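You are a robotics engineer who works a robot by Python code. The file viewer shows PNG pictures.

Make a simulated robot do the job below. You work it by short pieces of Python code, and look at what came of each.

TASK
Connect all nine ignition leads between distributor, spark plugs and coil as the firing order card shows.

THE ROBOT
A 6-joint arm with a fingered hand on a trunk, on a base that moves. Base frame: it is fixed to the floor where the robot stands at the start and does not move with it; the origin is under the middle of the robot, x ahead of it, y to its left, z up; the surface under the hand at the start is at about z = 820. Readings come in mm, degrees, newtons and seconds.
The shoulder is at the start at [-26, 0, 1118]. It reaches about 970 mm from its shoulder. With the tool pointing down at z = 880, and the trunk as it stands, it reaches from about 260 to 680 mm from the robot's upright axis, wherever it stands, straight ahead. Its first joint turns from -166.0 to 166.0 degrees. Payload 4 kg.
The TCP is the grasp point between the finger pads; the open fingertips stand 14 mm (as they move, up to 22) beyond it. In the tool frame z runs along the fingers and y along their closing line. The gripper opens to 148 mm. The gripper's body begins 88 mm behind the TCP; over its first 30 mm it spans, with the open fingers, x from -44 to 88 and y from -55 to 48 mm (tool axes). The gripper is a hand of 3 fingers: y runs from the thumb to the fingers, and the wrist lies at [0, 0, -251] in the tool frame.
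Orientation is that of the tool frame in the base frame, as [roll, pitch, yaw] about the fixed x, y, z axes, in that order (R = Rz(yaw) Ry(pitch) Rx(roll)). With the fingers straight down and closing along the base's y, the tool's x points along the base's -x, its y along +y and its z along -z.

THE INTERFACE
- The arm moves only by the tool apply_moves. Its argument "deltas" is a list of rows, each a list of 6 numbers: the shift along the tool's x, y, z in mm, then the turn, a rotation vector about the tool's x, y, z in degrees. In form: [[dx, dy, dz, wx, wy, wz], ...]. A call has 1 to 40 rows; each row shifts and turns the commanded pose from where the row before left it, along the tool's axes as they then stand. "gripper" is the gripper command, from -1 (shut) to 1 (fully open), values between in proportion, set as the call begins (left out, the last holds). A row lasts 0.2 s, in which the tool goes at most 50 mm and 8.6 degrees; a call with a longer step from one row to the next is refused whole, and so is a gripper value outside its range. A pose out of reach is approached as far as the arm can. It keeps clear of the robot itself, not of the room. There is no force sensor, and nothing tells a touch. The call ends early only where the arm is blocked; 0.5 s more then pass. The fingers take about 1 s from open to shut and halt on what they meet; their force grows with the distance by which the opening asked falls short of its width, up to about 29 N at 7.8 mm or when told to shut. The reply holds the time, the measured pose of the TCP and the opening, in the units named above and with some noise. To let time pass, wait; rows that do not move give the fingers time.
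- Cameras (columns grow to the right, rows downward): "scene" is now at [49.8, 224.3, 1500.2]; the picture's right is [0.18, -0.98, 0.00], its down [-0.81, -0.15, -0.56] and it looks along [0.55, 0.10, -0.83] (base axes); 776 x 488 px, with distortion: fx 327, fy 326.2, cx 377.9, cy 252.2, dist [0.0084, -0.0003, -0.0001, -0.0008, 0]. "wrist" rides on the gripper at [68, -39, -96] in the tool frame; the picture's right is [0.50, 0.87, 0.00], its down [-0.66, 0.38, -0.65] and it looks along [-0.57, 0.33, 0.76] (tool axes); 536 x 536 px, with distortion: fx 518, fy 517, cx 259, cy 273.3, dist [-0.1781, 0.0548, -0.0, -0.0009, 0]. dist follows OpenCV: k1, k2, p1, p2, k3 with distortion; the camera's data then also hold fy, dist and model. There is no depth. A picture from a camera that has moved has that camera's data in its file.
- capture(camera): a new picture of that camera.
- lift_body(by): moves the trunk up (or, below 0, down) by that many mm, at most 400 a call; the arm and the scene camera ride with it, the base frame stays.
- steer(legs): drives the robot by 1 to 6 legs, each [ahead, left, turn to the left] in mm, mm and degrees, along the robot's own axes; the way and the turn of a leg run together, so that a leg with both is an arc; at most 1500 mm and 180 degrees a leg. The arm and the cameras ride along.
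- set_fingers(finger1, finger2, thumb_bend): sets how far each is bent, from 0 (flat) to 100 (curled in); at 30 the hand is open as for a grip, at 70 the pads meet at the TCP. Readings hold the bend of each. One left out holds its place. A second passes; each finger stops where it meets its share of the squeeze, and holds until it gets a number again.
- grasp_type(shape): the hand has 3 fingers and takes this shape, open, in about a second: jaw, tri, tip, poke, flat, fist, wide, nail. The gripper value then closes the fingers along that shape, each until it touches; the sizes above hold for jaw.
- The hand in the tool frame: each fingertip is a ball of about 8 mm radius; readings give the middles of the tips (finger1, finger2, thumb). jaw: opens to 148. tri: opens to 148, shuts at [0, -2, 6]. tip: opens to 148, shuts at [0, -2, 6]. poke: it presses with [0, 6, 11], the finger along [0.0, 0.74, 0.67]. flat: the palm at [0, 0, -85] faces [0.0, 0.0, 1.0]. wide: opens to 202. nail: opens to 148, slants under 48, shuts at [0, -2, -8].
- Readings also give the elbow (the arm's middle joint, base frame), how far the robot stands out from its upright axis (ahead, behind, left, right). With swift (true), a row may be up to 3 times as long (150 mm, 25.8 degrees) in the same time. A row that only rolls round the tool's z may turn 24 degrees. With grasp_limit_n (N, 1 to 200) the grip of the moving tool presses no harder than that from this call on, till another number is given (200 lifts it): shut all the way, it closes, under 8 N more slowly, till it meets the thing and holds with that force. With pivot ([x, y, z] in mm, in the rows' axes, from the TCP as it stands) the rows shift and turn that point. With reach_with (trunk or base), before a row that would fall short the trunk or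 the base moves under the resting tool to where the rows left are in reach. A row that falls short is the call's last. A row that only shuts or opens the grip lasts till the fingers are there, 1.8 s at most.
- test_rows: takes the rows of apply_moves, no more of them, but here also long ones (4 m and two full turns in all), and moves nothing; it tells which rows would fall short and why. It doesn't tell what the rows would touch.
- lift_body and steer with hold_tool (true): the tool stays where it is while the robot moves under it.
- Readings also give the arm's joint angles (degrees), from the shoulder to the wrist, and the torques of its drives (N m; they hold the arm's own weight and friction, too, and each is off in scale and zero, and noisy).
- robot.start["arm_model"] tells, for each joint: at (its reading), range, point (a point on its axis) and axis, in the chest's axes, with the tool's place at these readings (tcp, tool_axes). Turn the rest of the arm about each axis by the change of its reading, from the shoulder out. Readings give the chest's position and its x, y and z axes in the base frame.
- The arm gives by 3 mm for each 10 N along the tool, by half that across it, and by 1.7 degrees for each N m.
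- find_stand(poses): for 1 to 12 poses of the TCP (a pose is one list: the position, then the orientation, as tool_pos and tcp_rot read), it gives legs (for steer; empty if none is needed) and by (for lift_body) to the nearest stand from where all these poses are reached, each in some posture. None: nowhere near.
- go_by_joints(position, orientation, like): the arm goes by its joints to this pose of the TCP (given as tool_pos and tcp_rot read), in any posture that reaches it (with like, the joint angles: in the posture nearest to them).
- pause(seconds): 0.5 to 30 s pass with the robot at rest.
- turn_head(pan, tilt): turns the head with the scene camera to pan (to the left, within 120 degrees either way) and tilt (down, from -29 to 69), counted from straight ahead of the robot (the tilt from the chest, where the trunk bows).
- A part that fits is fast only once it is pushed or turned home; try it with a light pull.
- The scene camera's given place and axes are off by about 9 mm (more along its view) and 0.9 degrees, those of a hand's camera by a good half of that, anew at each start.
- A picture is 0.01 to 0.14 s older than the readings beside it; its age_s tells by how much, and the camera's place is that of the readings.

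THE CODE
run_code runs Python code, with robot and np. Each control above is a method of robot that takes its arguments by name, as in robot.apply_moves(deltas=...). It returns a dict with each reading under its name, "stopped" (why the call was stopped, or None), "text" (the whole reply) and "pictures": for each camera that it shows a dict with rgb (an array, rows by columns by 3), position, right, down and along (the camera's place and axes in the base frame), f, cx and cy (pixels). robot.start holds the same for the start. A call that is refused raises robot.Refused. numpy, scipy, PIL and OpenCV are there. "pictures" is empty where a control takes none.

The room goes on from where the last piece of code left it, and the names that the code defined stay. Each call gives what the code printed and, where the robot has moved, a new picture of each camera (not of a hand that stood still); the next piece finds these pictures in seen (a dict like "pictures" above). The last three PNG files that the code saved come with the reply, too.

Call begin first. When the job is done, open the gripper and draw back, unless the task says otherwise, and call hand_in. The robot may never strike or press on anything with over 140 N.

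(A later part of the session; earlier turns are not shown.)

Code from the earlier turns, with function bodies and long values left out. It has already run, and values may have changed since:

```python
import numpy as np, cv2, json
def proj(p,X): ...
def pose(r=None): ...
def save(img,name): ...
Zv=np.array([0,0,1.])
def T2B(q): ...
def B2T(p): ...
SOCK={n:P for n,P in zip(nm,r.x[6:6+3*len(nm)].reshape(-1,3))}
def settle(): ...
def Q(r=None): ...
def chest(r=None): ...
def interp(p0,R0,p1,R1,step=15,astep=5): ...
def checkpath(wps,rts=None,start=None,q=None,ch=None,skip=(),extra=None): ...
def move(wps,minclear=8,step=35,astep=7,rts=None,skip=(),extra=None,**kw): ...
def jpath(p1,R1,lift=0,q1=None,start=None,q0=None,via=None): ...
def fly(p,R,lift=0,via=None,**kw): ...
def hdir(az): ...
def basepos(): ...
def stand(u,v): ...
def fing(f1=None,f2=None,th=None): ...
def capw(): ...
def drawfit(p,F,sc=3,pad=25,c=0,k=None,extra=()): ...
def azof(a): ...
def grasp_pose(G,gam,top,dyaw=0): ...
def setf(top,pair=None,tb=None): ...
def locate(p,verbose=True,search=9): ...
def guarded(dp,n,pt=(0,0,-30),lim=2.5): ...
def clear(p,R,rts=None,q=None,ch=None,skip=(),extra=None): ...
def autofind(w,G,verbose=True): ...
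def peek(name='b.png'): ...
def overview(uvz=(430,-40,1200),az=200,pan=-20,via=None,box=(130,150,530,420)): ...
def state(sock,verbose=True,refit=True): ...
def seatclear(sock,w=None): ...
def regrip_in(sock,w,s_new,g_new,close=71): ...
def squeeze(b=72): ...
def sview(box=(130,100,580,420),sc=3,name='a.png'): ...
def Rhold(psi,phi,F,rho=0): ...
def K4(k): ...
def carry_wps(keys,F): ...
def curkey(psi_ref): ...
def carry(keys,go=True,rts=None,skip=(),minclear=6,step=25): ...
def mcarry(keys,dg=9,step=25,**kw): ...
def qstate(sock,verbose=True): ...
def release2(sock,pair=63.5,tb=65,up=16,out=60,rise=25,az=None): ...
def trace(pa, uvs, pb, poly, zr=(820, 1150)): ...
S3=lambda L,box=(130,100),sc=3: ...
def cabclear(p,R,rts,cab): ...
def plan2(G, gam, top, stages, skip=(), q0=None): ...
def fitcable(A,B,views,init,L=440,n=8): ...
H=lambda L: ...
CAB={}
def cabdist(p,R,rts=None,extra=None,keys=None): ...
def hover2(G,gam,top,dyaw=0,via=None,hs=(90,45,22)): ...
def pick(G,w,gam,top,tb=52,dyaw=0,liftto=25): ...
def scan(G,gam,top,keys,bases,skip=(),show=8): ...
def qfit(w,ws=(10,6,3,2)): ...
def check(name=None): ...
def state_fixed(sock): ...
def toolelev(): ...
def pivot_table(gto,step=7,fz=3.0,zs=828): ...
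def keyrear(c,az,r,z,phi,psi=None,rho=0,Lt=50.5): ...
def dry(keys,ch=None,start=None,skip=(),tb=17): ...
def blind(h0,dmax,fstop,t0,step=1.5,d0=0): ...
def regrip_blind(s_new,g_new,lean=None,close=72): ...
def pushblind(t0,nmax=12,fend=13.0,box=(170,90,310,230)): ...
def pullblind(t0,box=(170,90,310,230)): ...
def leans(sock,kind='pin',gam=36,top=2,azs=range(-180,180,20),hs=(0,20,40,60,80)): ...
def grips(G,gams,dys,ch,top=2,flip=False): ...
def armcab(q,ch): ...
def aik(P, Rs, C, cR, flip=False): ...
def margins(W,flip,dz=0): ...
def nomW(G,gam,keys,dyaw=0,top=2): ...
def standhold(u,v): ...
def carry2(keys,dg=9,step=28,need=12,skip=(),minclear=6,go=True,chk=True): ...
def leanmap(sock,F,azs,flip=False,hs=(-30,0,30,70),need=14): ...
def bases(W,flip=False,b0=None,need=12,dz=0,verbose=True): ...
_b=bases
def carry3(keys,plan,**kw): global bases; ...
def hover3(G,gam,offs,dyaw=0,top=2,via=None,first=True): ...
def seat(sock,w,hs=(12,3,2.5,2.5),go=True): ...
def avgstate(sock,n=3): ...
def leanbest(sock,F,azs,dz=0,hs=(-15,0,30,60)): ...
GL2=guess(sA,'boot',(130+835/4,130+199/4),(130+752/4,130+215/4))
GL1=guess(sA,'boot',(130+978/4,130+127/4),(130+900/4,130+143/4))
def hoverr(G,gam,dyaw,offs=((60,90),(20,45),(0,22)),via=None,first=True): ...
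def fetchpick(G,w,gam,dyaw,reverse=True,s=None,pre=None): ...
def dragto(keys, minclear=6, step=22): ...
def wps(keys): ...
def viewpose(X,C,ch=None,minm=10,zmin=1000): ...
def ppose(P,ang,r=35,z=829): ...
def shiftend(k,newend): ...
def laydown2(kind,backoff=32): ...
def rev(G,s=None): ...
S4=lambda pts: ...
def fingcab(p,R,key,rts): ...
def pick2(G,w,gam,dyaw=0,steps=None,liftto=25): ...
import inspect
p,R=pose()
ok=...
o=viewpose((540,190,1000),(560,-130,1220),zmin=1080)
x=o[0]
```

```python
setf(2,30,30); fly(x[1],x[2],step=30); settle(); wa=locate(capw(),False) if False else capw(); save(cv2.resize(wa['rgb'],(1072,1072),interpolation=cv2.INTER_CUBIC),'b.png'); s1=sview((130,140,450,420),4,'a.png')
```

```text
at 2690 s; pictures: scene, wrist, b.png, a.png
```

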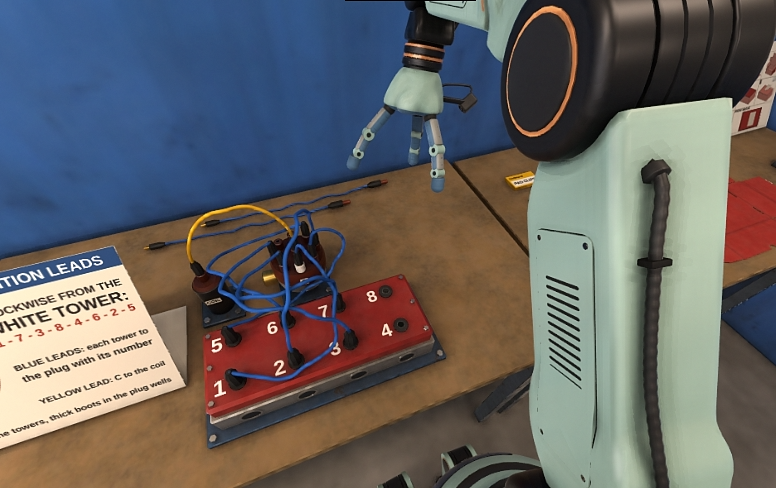

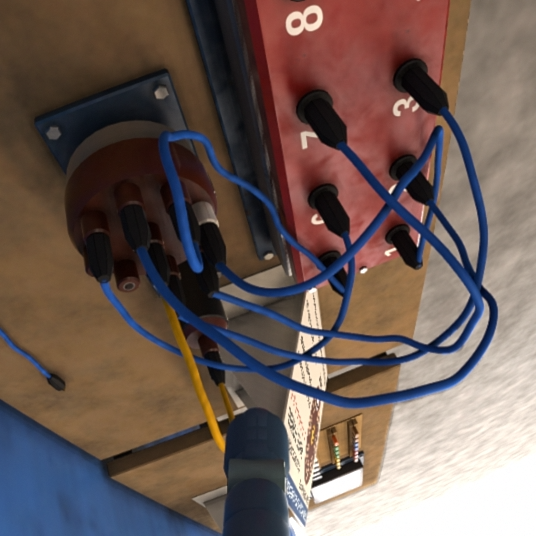

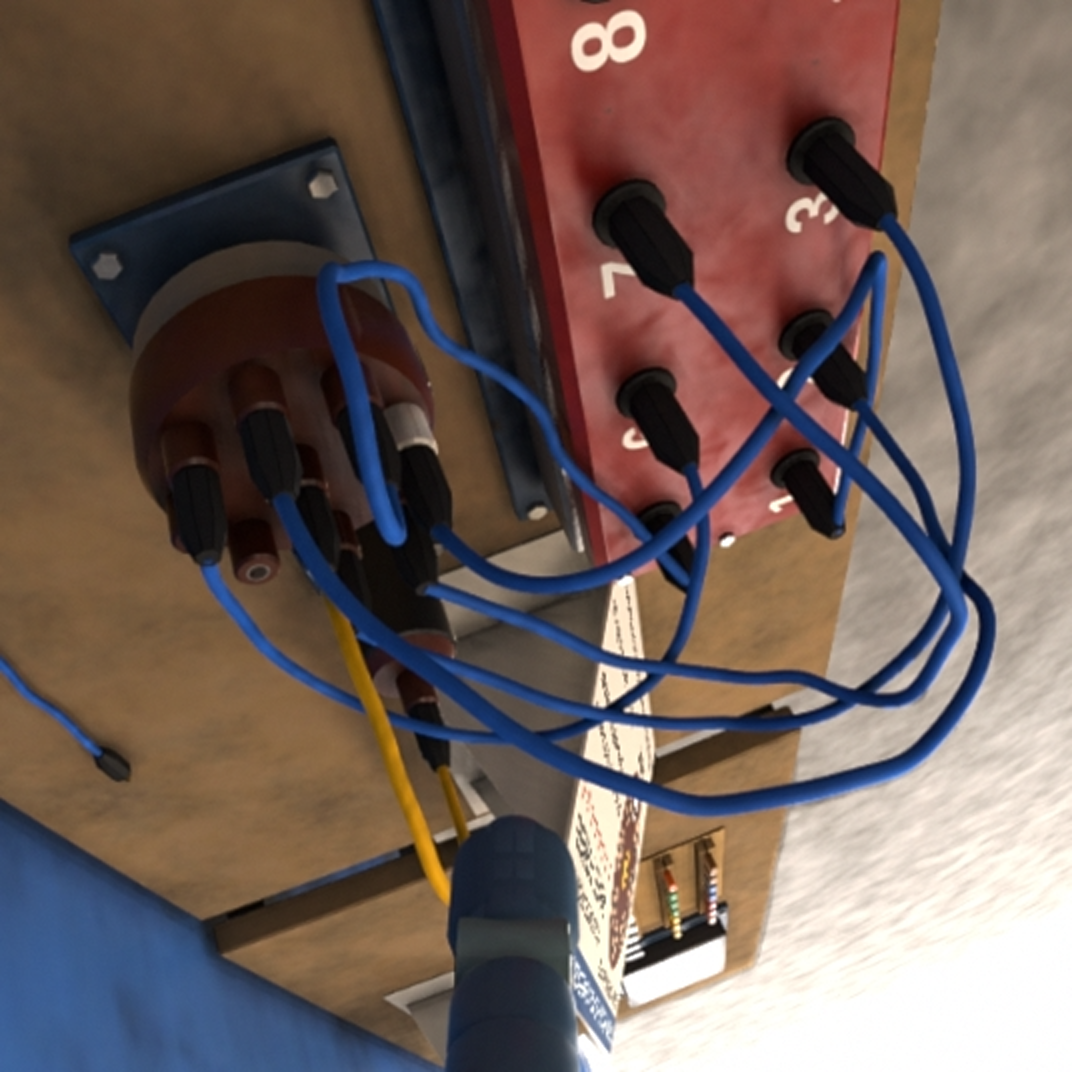

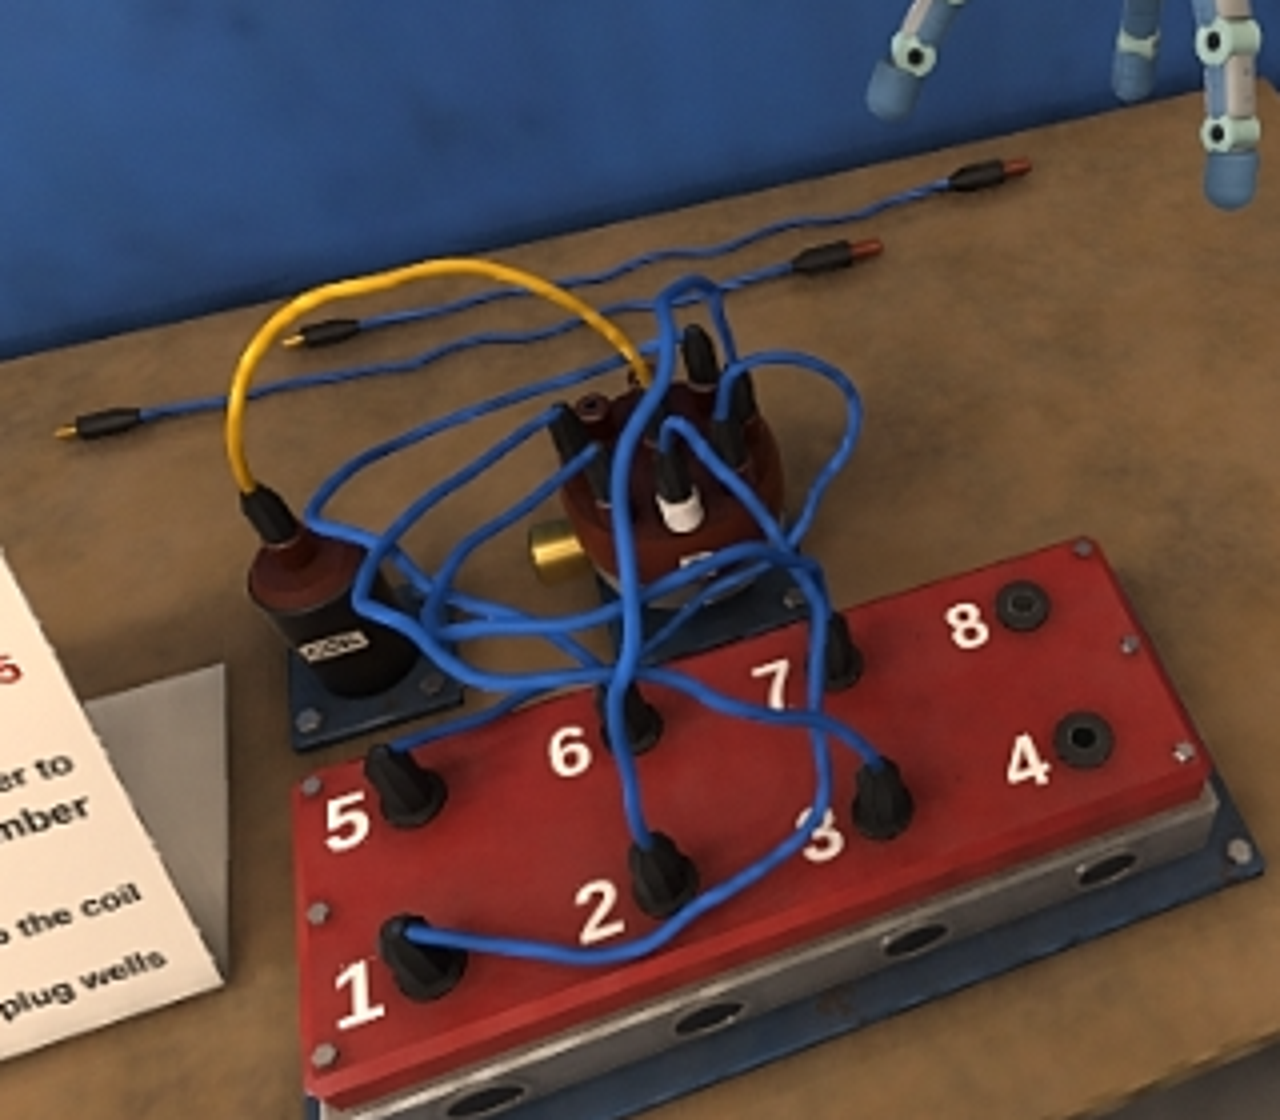

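```python
S=lambda L:[(130+x/4,140+y/4) for x,y in L]; Wp=lambda L:[(x/2,y/2) for x,y in L]
for k in CAB: print(k,[tuple(int(z) for z in B2T(c)) for c in CAB[k][::11]],B2T(CAB[k][-1]).round(0))
wa2=locate(wa,False)
top_=lambda s,h:tuple(B2T(SOCK[s])+[0,0,h])
old=dict(CAB)
CAB[2]=fitcable(top_('w2',42),top_('t2',42),[(s1,S([(640,840),(630,780),(620,715),(628,660),(622,580),(618,500),(630,440),(660,385),(666,340),(665,305),(690,285),(712,290),(725,330),(732,360)])),(wa2,Wp([(865,405),(905,470),(930,540),(975,590),(988,630),(965,690),(915,755),(830,790),(740,806),(670,800),(570,760),(480,710),(400,650),(330,590),(295,530),(283,498)]))],[(375,225,1030),(400,210,1100),(480,180,1120),(560,150,1080),(600,138,1030)])
for k,sp,wp in [(3,[(880,760),(850,732),(800,715),(730,705),(660,675),(590,678),(500,682),(450,665),(400,620),(360,602),(372,565),(420,505),(490,455),(555,412)],[(890,222),(930,300),(955,390),(968,470),(958,560),(940,620),(890,675),(830,712),(760,722),(650,720),(560,705),(450,665),(380,640)]),
 (7,[(820,600),(810,568),(770,552),(710,565),(650,595),(590,618),(520,628),(450,632),(433,612),(450,565),(490,520),(550,485),(595,448)],[(682,292),(740,360),(800,420),(870,480),(930,550),(958,605),(940,660),(905,700),(850,695),(800,678),(700,675),(610,660),(520,622),(430,590)]),
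 (1,[(410,935),(480,945),(560,955),(620,958),(680,922),(750,875),(810,832),(822,780),(818,690),(820,620),(785,545),(740,490),(700,440),(675,422),(665,440)],[(838,525),(852,460),(872,380),(878,300),(876,260),(850,310),(800,375),(750,450),(690,520),(620,570),(550,585),(490,572),(440,535)])]:
    C=old[k]; CAB[k]=fitcable(B2T(C[0]),B2T(C[-1]),[(s1,S(sp)),(wa2,Wp(wp))],[B2T(c) for c in C[10:-5:12]])
ims=[]
for p,sc,off in ((wa2,2,(0,0)),(s1,4,(130,140))):
    im=cv2.resize(p['rgb'],None,fx=sc,fy=sc,interpolation=cv2.INTER_CUBIC).copy()
    for k,C in CAB.items():
        P=proj(p,C)*sc
        cv2.polylines(im,[P.astype(np.int32)],False,(255,255,0) if k!=2 else (255,0,0),1)
    ims.append(im if sc==2 else im[560:1680,520:1800])
save(ims[0],'b.png'); save(ims[1],'a.png')
```

```text
6 [(637, 148, 988), (652, 198, 971), (655, 251, 972), (638, 300, 987), (599, 333, 1006), (554, 327, 1027), (511, 297, 1033), (475, 263, 1013), (457, 232, 972)] [457. 231. 968.]
5 [(575, 148, 990), (577, 112, 1019), (570, 79, 983), (560, 102, 933), (537, 147, 912), (518, 197, 903), (499, 245, 911), (481, 289, 935), (458, 327, 965)] [457. 331. 968.]
1 [(562, 180, 988), (549, 173, 1039), (507, 154, 1070), (455, 138, 1073), (415, 149, 1042), (381, 181, 1012), (354, 223, 988), (356, 273, 970), (375, 326, 968)] [377. 331. 968.]
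y [(606, 180, 990), (606, 185, 1028), (607, 206, 1063), (606, 233, 1091), (601, 270, 1102), (609, 308, 1092), (610, 338, 1067), (608, 360, 1032), (607, 369, 993)] [607. 370. 990.]
3 [(607, 224, 988), (569, 260, 1007), (525, 290, 1027), (479, 298, 1054), (430, 277, 1072), (398, 237, 1074), (384, 188, 1059), (376, 151, 1022), (376, 131, 972)] [376. 131. 968.]
7 [(575, 211, 988), (549, 249, 1025), (514, 274, 1062), (475, 265, 1101), (445, 227, 1124), (432, 176, 1114), (440, 142, 1079), (449, 133, 1026), (455, 131, 972)] [456. 131. 968.]
px rms 2.5 len 439
[(376, 231, 966), (377, 229, 1002), (385, 225, 1038), (392, 214, 1074), (409, 203, 1103), (444, 195, 1122), (476, 174, 1131), (514, 162, 1126), (547, 151, 1105), (572, 139, 1075), (593, 136, 1040), (605, 135, 1001)]
px rms 1.2 len 447
[(607, 224, 988), (580, 253, 999), (554, 281, 1011), (522, 303, 1024), (487, 309, 1041), (454, 295, 1060), (421, 275, 1069), (401, 241, 1070), (390, 204, 1060), (381, 172, 1039), (377, 146, 1009), (376, 131, 972)]
px rms 1.3 len 446
[(575, 211, 988), (546, 237, 1002), (518, 264, 1018), (483, 281, 1030), (447, 283, 1049), (425, 266, 1078), (412, 233, 1088), (411, 193, 1089), (422, 159, 1077), (437, 139, 1048), (449, 133, 1011), (455, 131, 972)]
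px rms 2.6 len 474
[(562, 180, 988), (544, 173, 1024), (511, 162, 1041), (473, 146, 1035), (433, 141, 1022), (397, 150, 1006), (376, 156, 966), (360, 184, 940), (360, 225, 919), (366, 264, 912), (363, 297, 936), (373, 327, 965)]
at 2690 s; pictures: b.png, a.png
```

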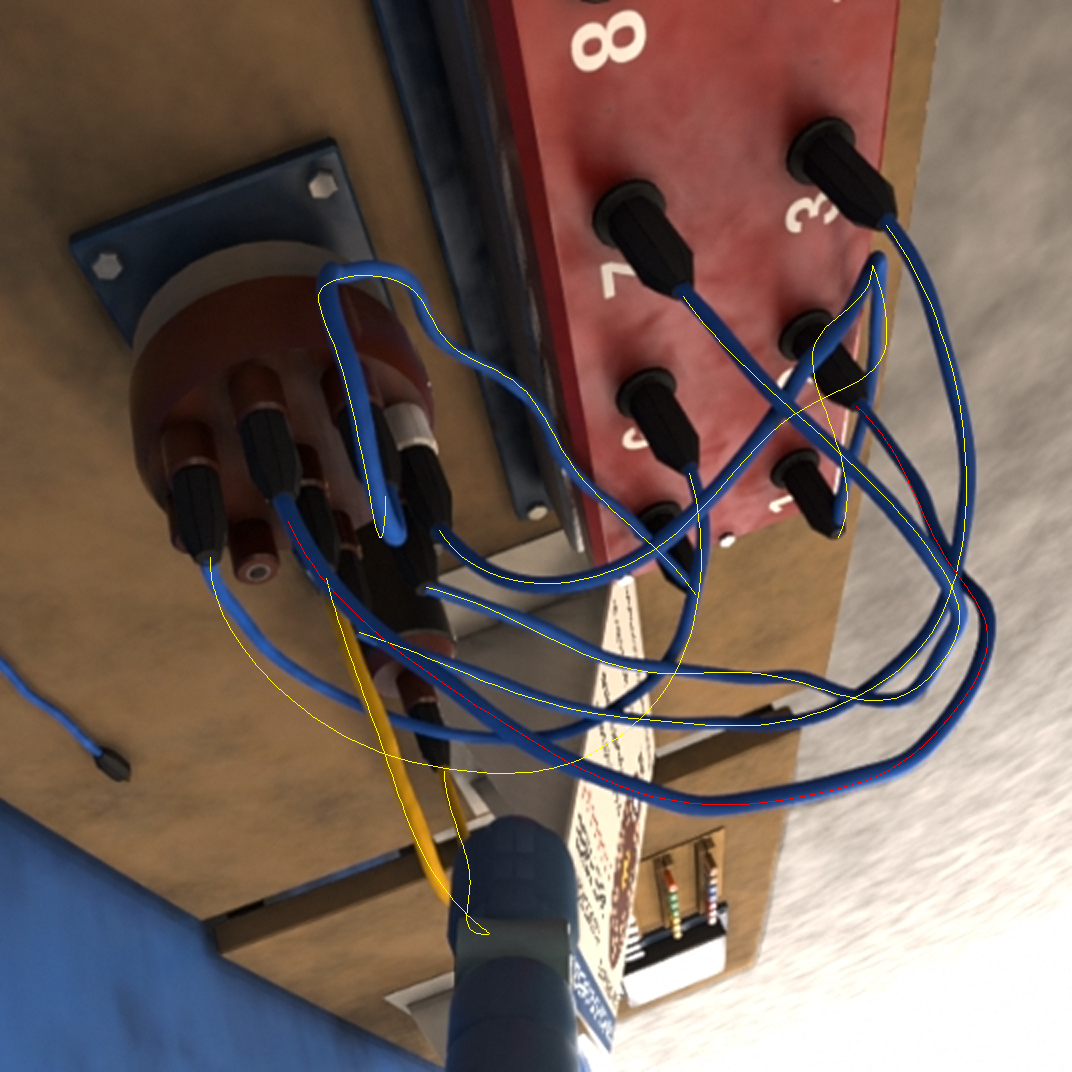

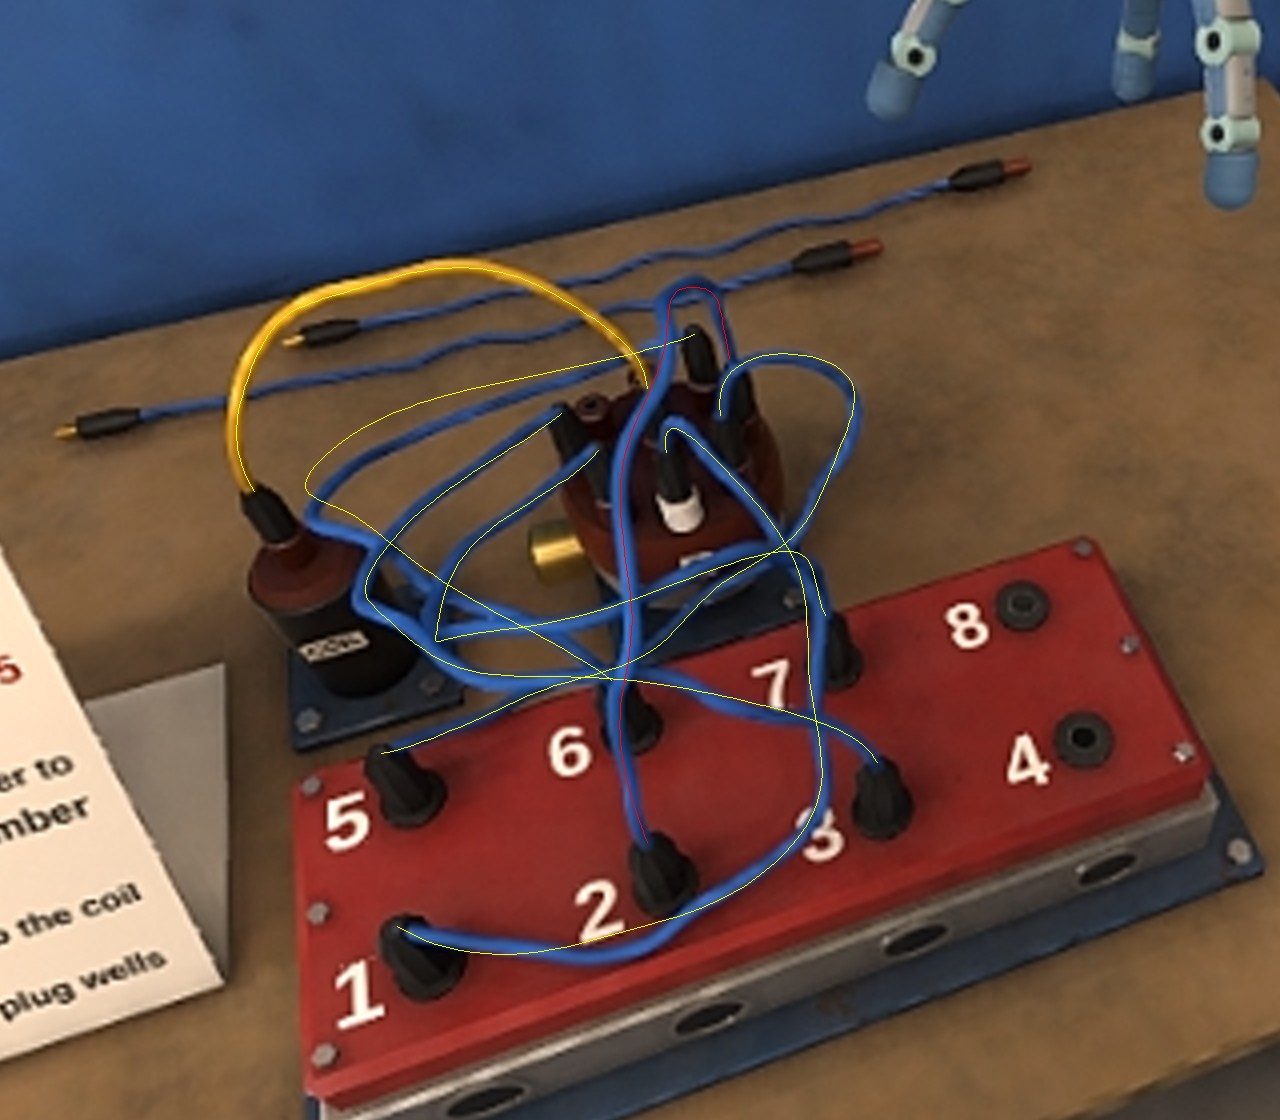

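```python
C=old[6]; CAB[6]=fitcable(B2T(C[0]),B2T(C[-1]),[(s1,S([(685,340),(640,352),(560,380),(470,405),(390,440),(335,480),(313,520),(360,535),(400,560),(440,595),(500,612),(560,635),(605,668)])),(wa2,Wp([(690,468),(703,530),(693,600),(665,670),(610,715),(540,735),(460,735),(380,715),(310,682),(255,640),(220,595),(208,568)]))],[B2T(c) for c in C[10:-5:12]])
print([tuple(B2T(c).round(0)) for c in CAB[6][:22:2]])
CAB[1]=fitcable(B2T(old[1][0]),B2T(old[1][-1]),[(s1,S([(410,935),(480,945),(560,955),(620,958),(680,922),(750,875),(810,832),(822,780),(818,690),(820,620),(785,545),(740,490),(700,440),(675,422),(665,440)])),(wa2,Wp([(838,525),(852,460),(872,380),(878,300),(876,260),(850,310),(800,375),(750,450),(690,520),(620,570),(550,585),(490,572),(440,535)]))],[(544,173,1024),(490,150,1040),(420,145,1015),(375,155,965),(350,200,945),(350,260,950)])
for C_ in [(700,120,1180),(720,180,1200),(690,60,1150)]:
    o=viewpose((645,190,965),C_,zmin=1060)
    for x in o[:3]: print(C_,round(x[0]),B2T(x[1]),x[3].round(0),clear(x[1],x[2],None,x[3],chest()),min(cabdist(x[1],x[2]).values()),armcab(x[3],chest()))
```

```text
px rms 1.1 len 439
[(637, 148, 988), (648, 183, 974), (651, 222, 968), (647, 262, 966), (636, 300, 969), (614, 331, 977), (580, 342, 992), (550, 327, 1011), (519, 305, 1022), (490, 280, 1020), (469, 251, 1003), (457, 231, 972)]
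[(np.float64(638.0), np.float64(149.0), np.float64(988.0)), (np.float64(641.0), np.float64(157.0), np.float64(984.0)), (np.float64(644.0), np.float64(166.0), np.float64(980.0)), (np.float64(646.0), np.float64(175.0), np.float64(977.0)), (np.float64(648.0), np.float64(184.0), np.float64(975.0)), (np.float64(650.0), np.float64(193.0), np.float64(972.0)), (np.float64(651.0), np.float64(203.0), np.float64(971.0)), (np.float64(651.0), np.float64(213.0), np.float64(969.0)), (np.float64(651.0), np.float64(223.0), np.float64(968.0)), (np.float64(651.0), np.float64(233.0), np.float64(968.0)), (np.float64(650.0), np.float64(243.0), np.float64(967.0))]
px rms 1.4 len 455
[(562, 180, 988), (545, 173, 1023), (512, 162, 1041), (475, 148, 1036), (440, 139, 1015), (406, 144, 993), (374, 154, 970), (362, 177, 941), (354, 214, 929), (349, 255, 936), (359, 293, 946), (375, 327, 964)]
(700, 120, 1180) 35 [ 672.55  153.68 1064.85] [ -21.   33.   68.  -22.   66. -162.] (36.5, 'in_t3', 8) (-1, 11) (131, '2')
(700, 120, 1180) 36 [ 671.59  153.31 1064.97] [ -22.   41.   54.  -22.   82. -152.] (39.0, 'in_t3', 8) (16, 12) (119, '2')
(700, 120, 1180) 165 [ 671.28  160.81 1067.5 ] [  4.  57.  41.  57. 101.  17.] (20.5, 'in_t6', 8) (26, 8) (146, '2')
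(720, 180, 1200) 189 [ 684.04  188.71 1082.62] [-1. 48. 46. 43. 89. 40.] (32.6, 'in_t6', 8) (27, 16) (147, '2')
(720, 180, 1200) 197 [ 684.9   188.21 1082.32] [-2. 38. 62. 41. 74. 49.] (33.5, 'in_t6', 8) (33, 16) (162, '2')
(720, 180, 1200) 210 [ 685.62  187.5  1082.06] [-5. 32. 72. 37. 61. 61.] (37.1, 'in_t6', 8) (25, 8) (161, '2')
at 2690 s; pictures: none, as the robot has not moved
```

```python
o=viewpose((650,195,965),(690,110,1235),zmin=1100)
for x in o[:3]: print(round(x[0]),B2T(x[1]),x[3].round(0),clear(x[1],x[2],None,x[3],chest()),min(cabdist(x[1],x[2]).values()),armcab(x[3],chest()))
x=o[0]; Wj=jpath(x[1],x[2],via=[T2B([640,0,1170])]); print([min(cabdist(a,b).values())[0] for a,b in Wj])
```

```text
38 [ 673.02  142.78 1117.59] [ -22.   40.   47.  -25.   89. -146.] (89.3, 'in_t3', 8) (29, 9) (144, '2')
39 [ 674.03  143.01 1117.51] [ -22.   31.   64.  -25.   72. -154.] (86.4, 'in_t3', 8) (18, 9) (165, '2')
165 [ 673.59  150.34 1119.89] [ 6. 45. 53. 57. 94. 17.] (60.4, 'in_t6', 8) (64, 8) (189, '2')
[101, 103, 111, 91, 76, 63, 40, 29]
at 2690 s; pictures: none, as the robot has not moved
```

```python
move(Wj,step=25); settle(); wb=locate(capw(),False); im=cv2.resize(wb['rgb'],None,fx=2,fy=2,interpolation=cv2.INTER_CUBIC).copy()
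cv2.polylines(im,[(proj(wb,CAB[6][:40])*2).astype(np.int32)],False,(255,255,0),1)
for s_ in ('t4','t8'):
    P=proj(wb,np.array([SOCK[s_],SOCK[s_]+Zv*36]))*2; cv2.polylines(im,[P.astype(np.int32)],False,(0,255,0),1)
save(im,'b.png'); print(wb['nr'])
```

```text
2
at 2694 s; pictures: scene, wrist, b.png
```

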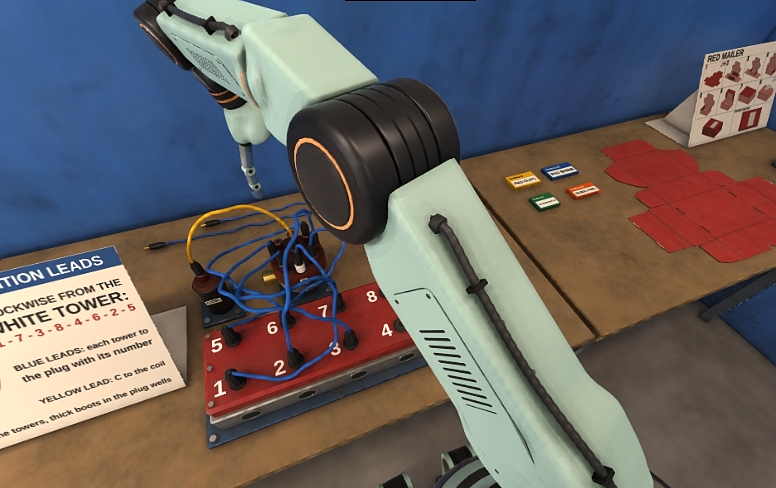

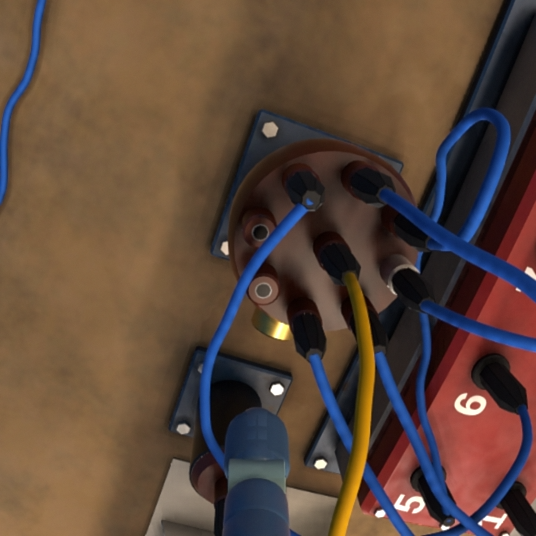

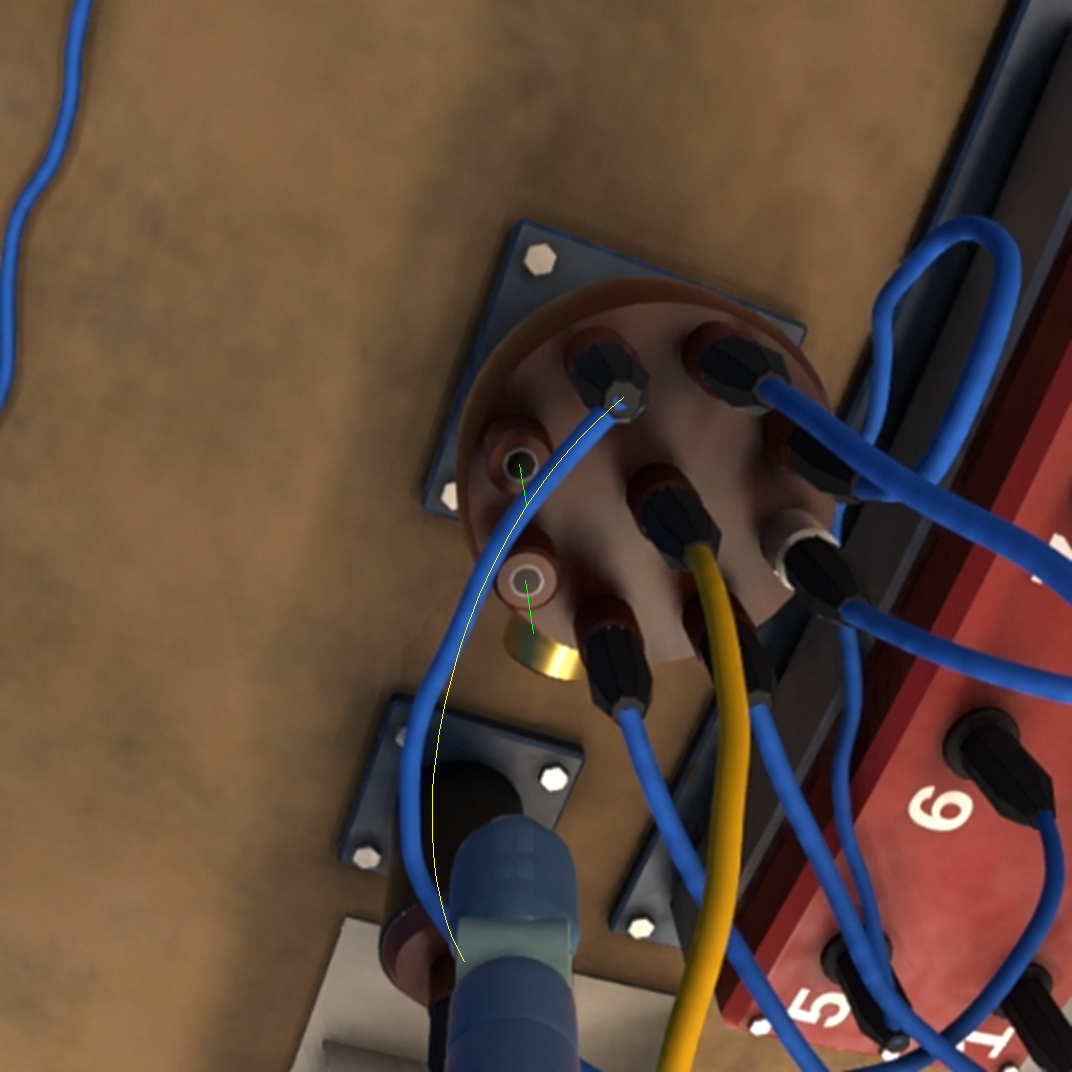

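```python
def show(G): return (G['kind'],B2T(G['tip']).round(0),round(azof(G['a'])))
print(show(GL2),show(GL1))
def chat(u,v):
    c,cR=chest(); b=basepos()[0]; return (c+T2B([u-b[0],v-b[1],0]),cR)
for b in [(125,-80),(125,-40)]:
    print(b); grips(rev(GL2),(38,41),(-15,-25),chat(*b))
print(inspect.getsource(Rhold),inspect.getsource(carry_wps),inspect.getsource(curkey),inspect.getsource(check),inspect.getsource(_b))
```

```text
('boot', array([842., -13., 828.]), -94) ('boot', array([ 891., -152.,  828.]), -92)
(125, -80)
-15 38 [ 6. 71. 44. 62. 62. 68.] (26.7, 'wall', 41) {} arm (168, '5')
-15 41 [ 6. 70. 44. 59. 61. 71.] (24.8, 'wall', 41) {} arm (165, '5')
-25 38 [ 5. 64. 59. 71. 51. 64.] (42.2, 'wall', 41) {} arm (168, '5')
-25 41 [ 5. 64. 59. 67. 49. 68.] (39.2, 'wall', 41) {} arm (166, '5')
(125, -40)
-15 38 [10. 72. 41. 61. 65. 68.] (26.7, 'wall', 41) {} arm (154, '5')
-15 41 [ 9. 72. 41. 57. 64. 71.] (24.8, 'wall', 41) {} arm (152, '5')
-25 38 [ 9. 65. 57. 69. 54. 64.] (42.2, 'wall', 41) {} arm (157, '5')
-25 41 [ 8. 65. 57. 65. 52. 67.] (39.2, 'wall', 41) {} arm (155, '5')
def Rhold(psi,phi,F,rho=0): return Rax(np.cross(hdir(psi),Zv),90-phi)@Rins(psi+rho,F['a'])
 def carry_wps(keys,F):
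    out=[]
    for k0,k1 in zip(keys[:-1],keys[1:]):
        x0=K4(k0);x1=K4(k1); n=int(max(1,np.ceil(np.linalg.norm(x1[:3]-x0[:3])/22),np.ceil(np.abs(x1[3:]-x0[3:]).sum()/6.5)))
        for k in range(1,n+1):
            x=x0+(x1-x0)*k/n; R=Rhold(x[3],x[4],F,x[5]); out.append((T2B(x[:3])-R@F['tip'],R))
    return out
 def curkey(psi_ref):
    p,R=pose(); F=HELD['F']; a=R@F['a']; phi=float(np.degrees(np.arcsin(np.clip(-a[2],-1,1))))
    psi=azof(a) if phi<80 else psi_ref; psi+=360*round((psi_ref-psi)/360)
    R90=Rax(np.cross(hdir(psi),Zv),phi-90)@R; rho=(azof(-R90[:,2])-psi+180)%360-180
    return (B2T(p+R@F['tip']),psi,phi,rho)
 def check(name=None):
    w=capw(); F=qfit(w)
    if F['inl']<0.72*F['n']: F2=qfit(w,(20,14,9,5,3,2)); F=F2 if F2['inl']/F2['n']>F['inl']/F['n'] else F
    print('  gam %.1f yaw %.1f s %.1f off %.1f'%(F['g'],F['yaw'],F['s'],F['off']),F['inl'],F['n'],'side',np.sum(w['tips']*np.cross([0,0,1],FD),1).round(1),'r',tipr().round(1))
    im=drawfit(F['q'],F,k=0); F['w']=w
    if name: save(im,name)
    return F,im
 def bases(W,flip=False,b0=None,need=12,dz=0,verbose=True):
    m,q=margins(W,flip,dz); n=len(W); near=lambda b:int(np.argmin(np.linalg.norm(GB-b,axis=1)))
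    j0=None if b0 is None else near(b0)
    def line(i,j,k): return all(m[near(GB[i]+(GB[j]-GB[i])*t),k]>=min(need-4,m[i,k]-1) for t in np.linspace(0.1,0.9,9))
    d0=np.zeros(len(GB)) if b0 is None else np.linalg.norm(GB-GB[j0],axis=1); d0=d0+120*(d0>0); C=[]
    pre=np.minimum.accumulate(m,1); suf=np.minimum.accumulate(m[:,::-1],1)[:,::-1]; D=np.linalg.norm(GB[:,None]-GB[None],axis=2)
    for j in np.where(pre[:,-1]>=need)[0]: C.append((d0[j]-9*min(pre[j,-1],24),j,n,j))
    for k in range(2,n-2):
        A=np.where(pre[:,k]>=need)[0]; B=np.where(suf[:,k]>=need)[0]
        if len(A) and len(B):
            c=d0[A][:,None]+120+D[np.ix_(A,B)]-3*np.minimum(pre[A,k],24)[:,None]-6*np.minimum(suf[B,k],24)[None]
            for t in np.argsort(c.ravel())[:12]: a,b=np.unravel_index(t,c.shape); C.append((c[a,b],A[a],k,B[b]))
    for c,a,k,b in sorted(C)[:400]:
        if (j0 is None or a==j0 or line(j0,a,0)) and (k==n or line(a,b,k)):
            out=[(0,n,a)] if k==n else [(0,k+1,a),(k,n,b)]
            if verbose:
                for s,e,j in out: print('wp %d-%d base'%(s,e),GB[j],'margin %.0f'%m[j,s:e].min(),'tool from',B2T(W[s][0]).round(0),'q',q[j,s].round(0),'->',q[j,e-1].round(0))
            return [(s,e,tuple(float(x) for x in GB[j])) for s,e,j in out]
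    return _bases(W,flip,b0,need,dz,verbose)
at 2694 s; pictures: none, as the robot has not moved
```

```python
p,R=pose(); W=[(T2B([680,60,1150]),R),(T2B([640,-60,1180]),R)]
print([min(cabdist(a,b).values())[0] for a,b in interp(p,R,*W[0])])
move(W,step=30); setf(2,52,52)
Gr=rev(GL2); p1,R1=grasp_pose(Gr,40,2,-22)
Wj=jpath(T2B([660,-110,1100]),R1); c=checkpath(Wj); print(c,[min(cabdist(a,b).values())[0] for a,b in Wj])
```

```text
[33, 42, 53, 66, 75, 79]
{'ok': True, 'qm': 12.2, 'clear': (137.1, 'head', -1), 'q': array([29.43, 34.28, 73.63, 55.5 , 78.25, 67.3 ]), 'dq': np.float64(3.6)} [178, 187, 198, 200, 193, 189, 188, 191, 197, 205, 199, 194, 193, 195, 201, 205, 197]
at 2699 s; pictures: scene, wrist
```

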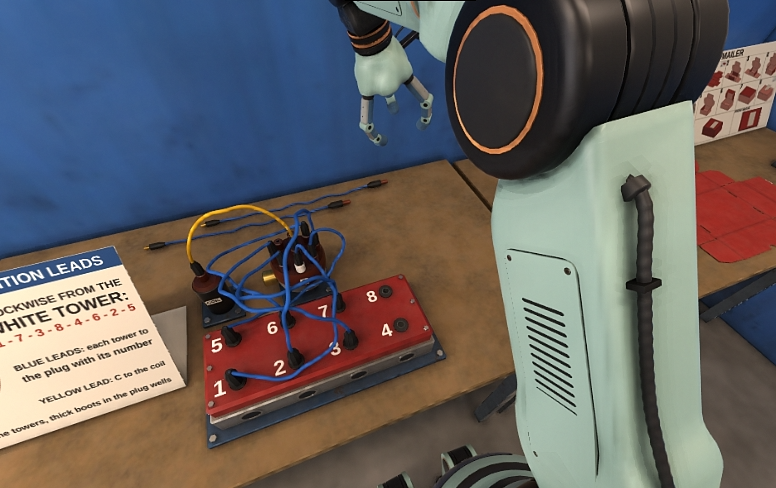

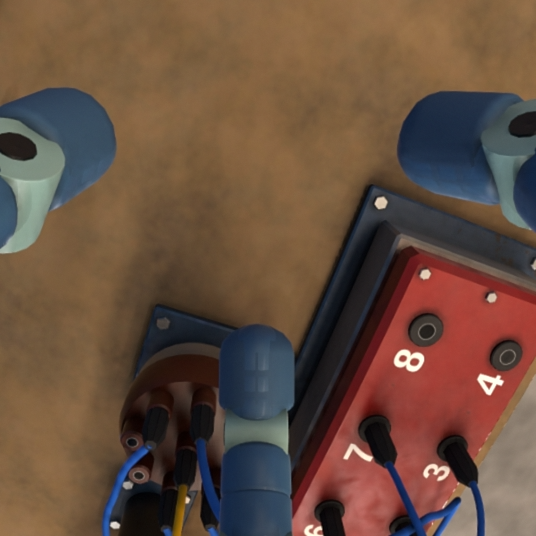

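```python
move(Wj,step=30); stand(124,-60)
G,w=hoverr(GL2,40,-22); print(show(G),Q())
```

```text
base (array([128.27, -62.48]), -0.10000000000000142) None
boot tip [839.8   -8.4  828.31] az -91.1 pitch 1.6 roll -0 n 44 44 rms 0.16
boot tip [839.69  -9.86 828.11] az -91.0 pitch 0.8 roll 0 n 70 68 rms 0.24
boot tip [839.76 -10.49 828.66] az -90.8 pitch 1.6 roll -0 n 109 94 rms 0.44
('boot', array([840., -10., 829.]), -91) [ 7.  64.7 52.9 62.5 57.4 68.7]
at 2720 s; pictures: scene, wrist, a.png
```

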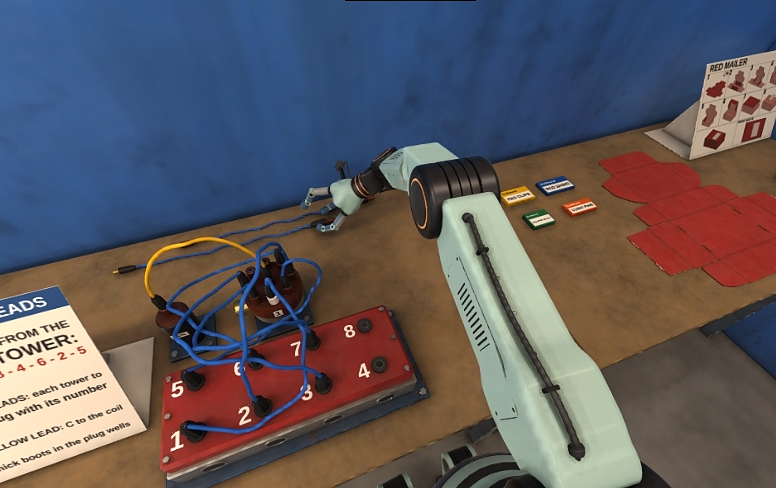

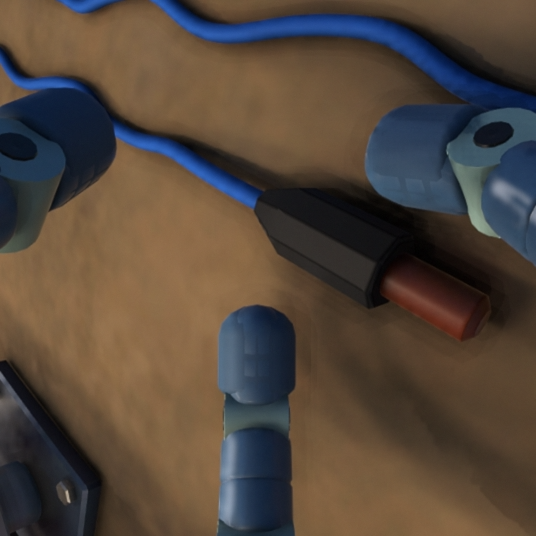

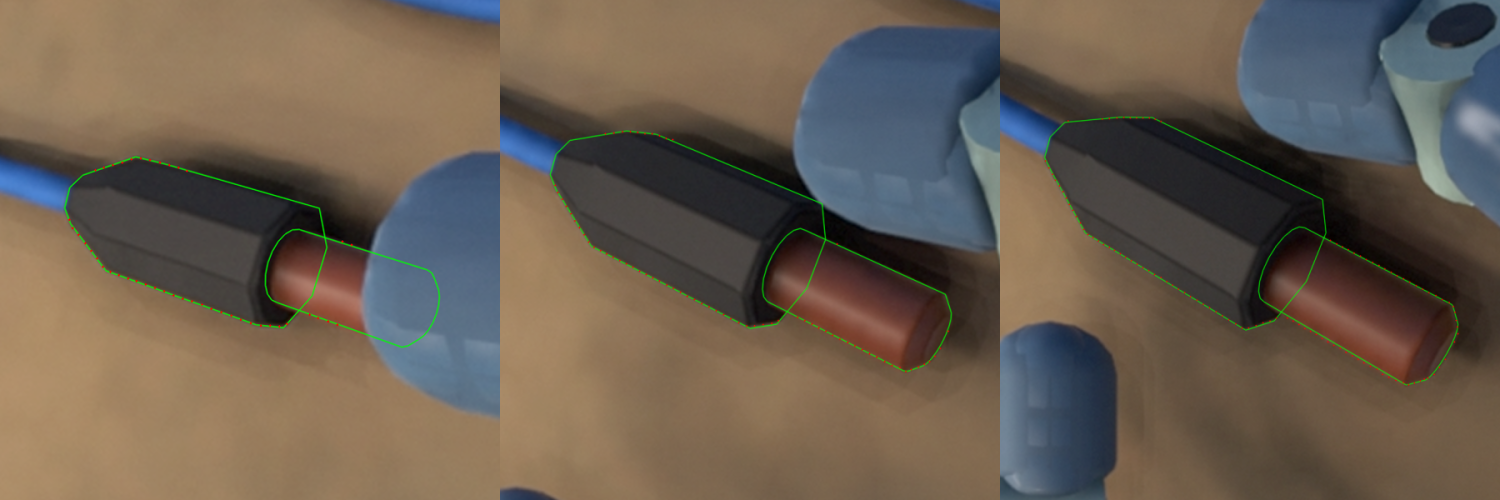

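```python
w=fetchpick(G,w,40,-22); print(B2T(pose()[0]),azof(pose()[1][:,2]))
```

```text
(34.5, 'wall', 41)
touch after 6.0 [0.8  0.54 3.09] [25.66 26.79 41.6 ]
bend [65.0, 64.0, 52.0] r [15.48 16.15 41.9 ] z [7.5 9.1 6.2] side [-3.39  3.43  0.3 ] gap 34.4
[841.27  32.64 861.2 ] 67.2
at 2737 s; pictures: scene, wrist
```

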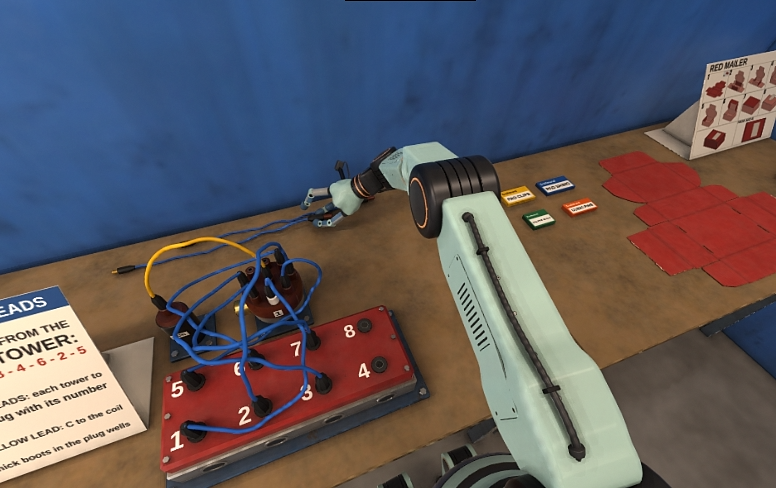

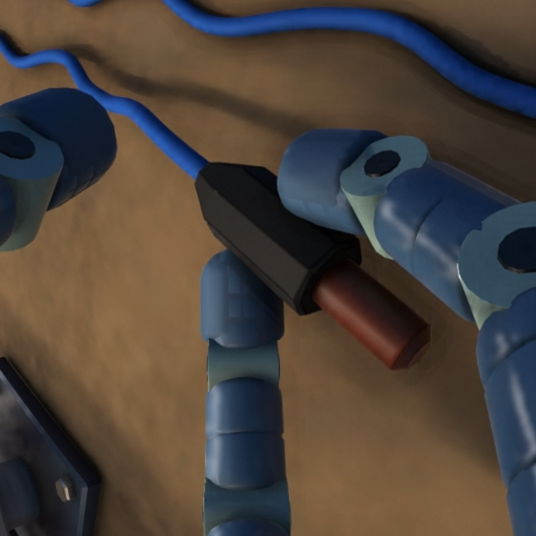

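```python
dragto([(790,-20,868,-4),(700,-130,868,-6),(618,-275,860,-2)])
s_=sview((100,120,560,400),3,'a.png')
w,c,az=laydown2('boot'); print(B2T(c),az)
G0=dict(GL2,tip=np.r_[(c-hdir(az)*41)[:2],828.3],a=-hdir(az)); G=autofind(w,G0); save(drawfit(w,G,k=0),'b.png'); print(show(G))
```

```text
reach 60.0 J5 54.0 arm (182, '5') q [41. 53. 83. 57. 71. 38.]
(3.5999999999999996, array([ 0.27, -0.14,  2.19]))
[ 616.37 -274.73  830.12] 64.94737933389563
boot tip [ 609.01 -311.68  828.82] az -104.7 pitch 0.9 roll -1 n 92 92 rms 0.23
('boot', array([ 609., -312.,  829.]), -105)
at 2751 s; pictures: scene, wrist, a.png, b.png
```

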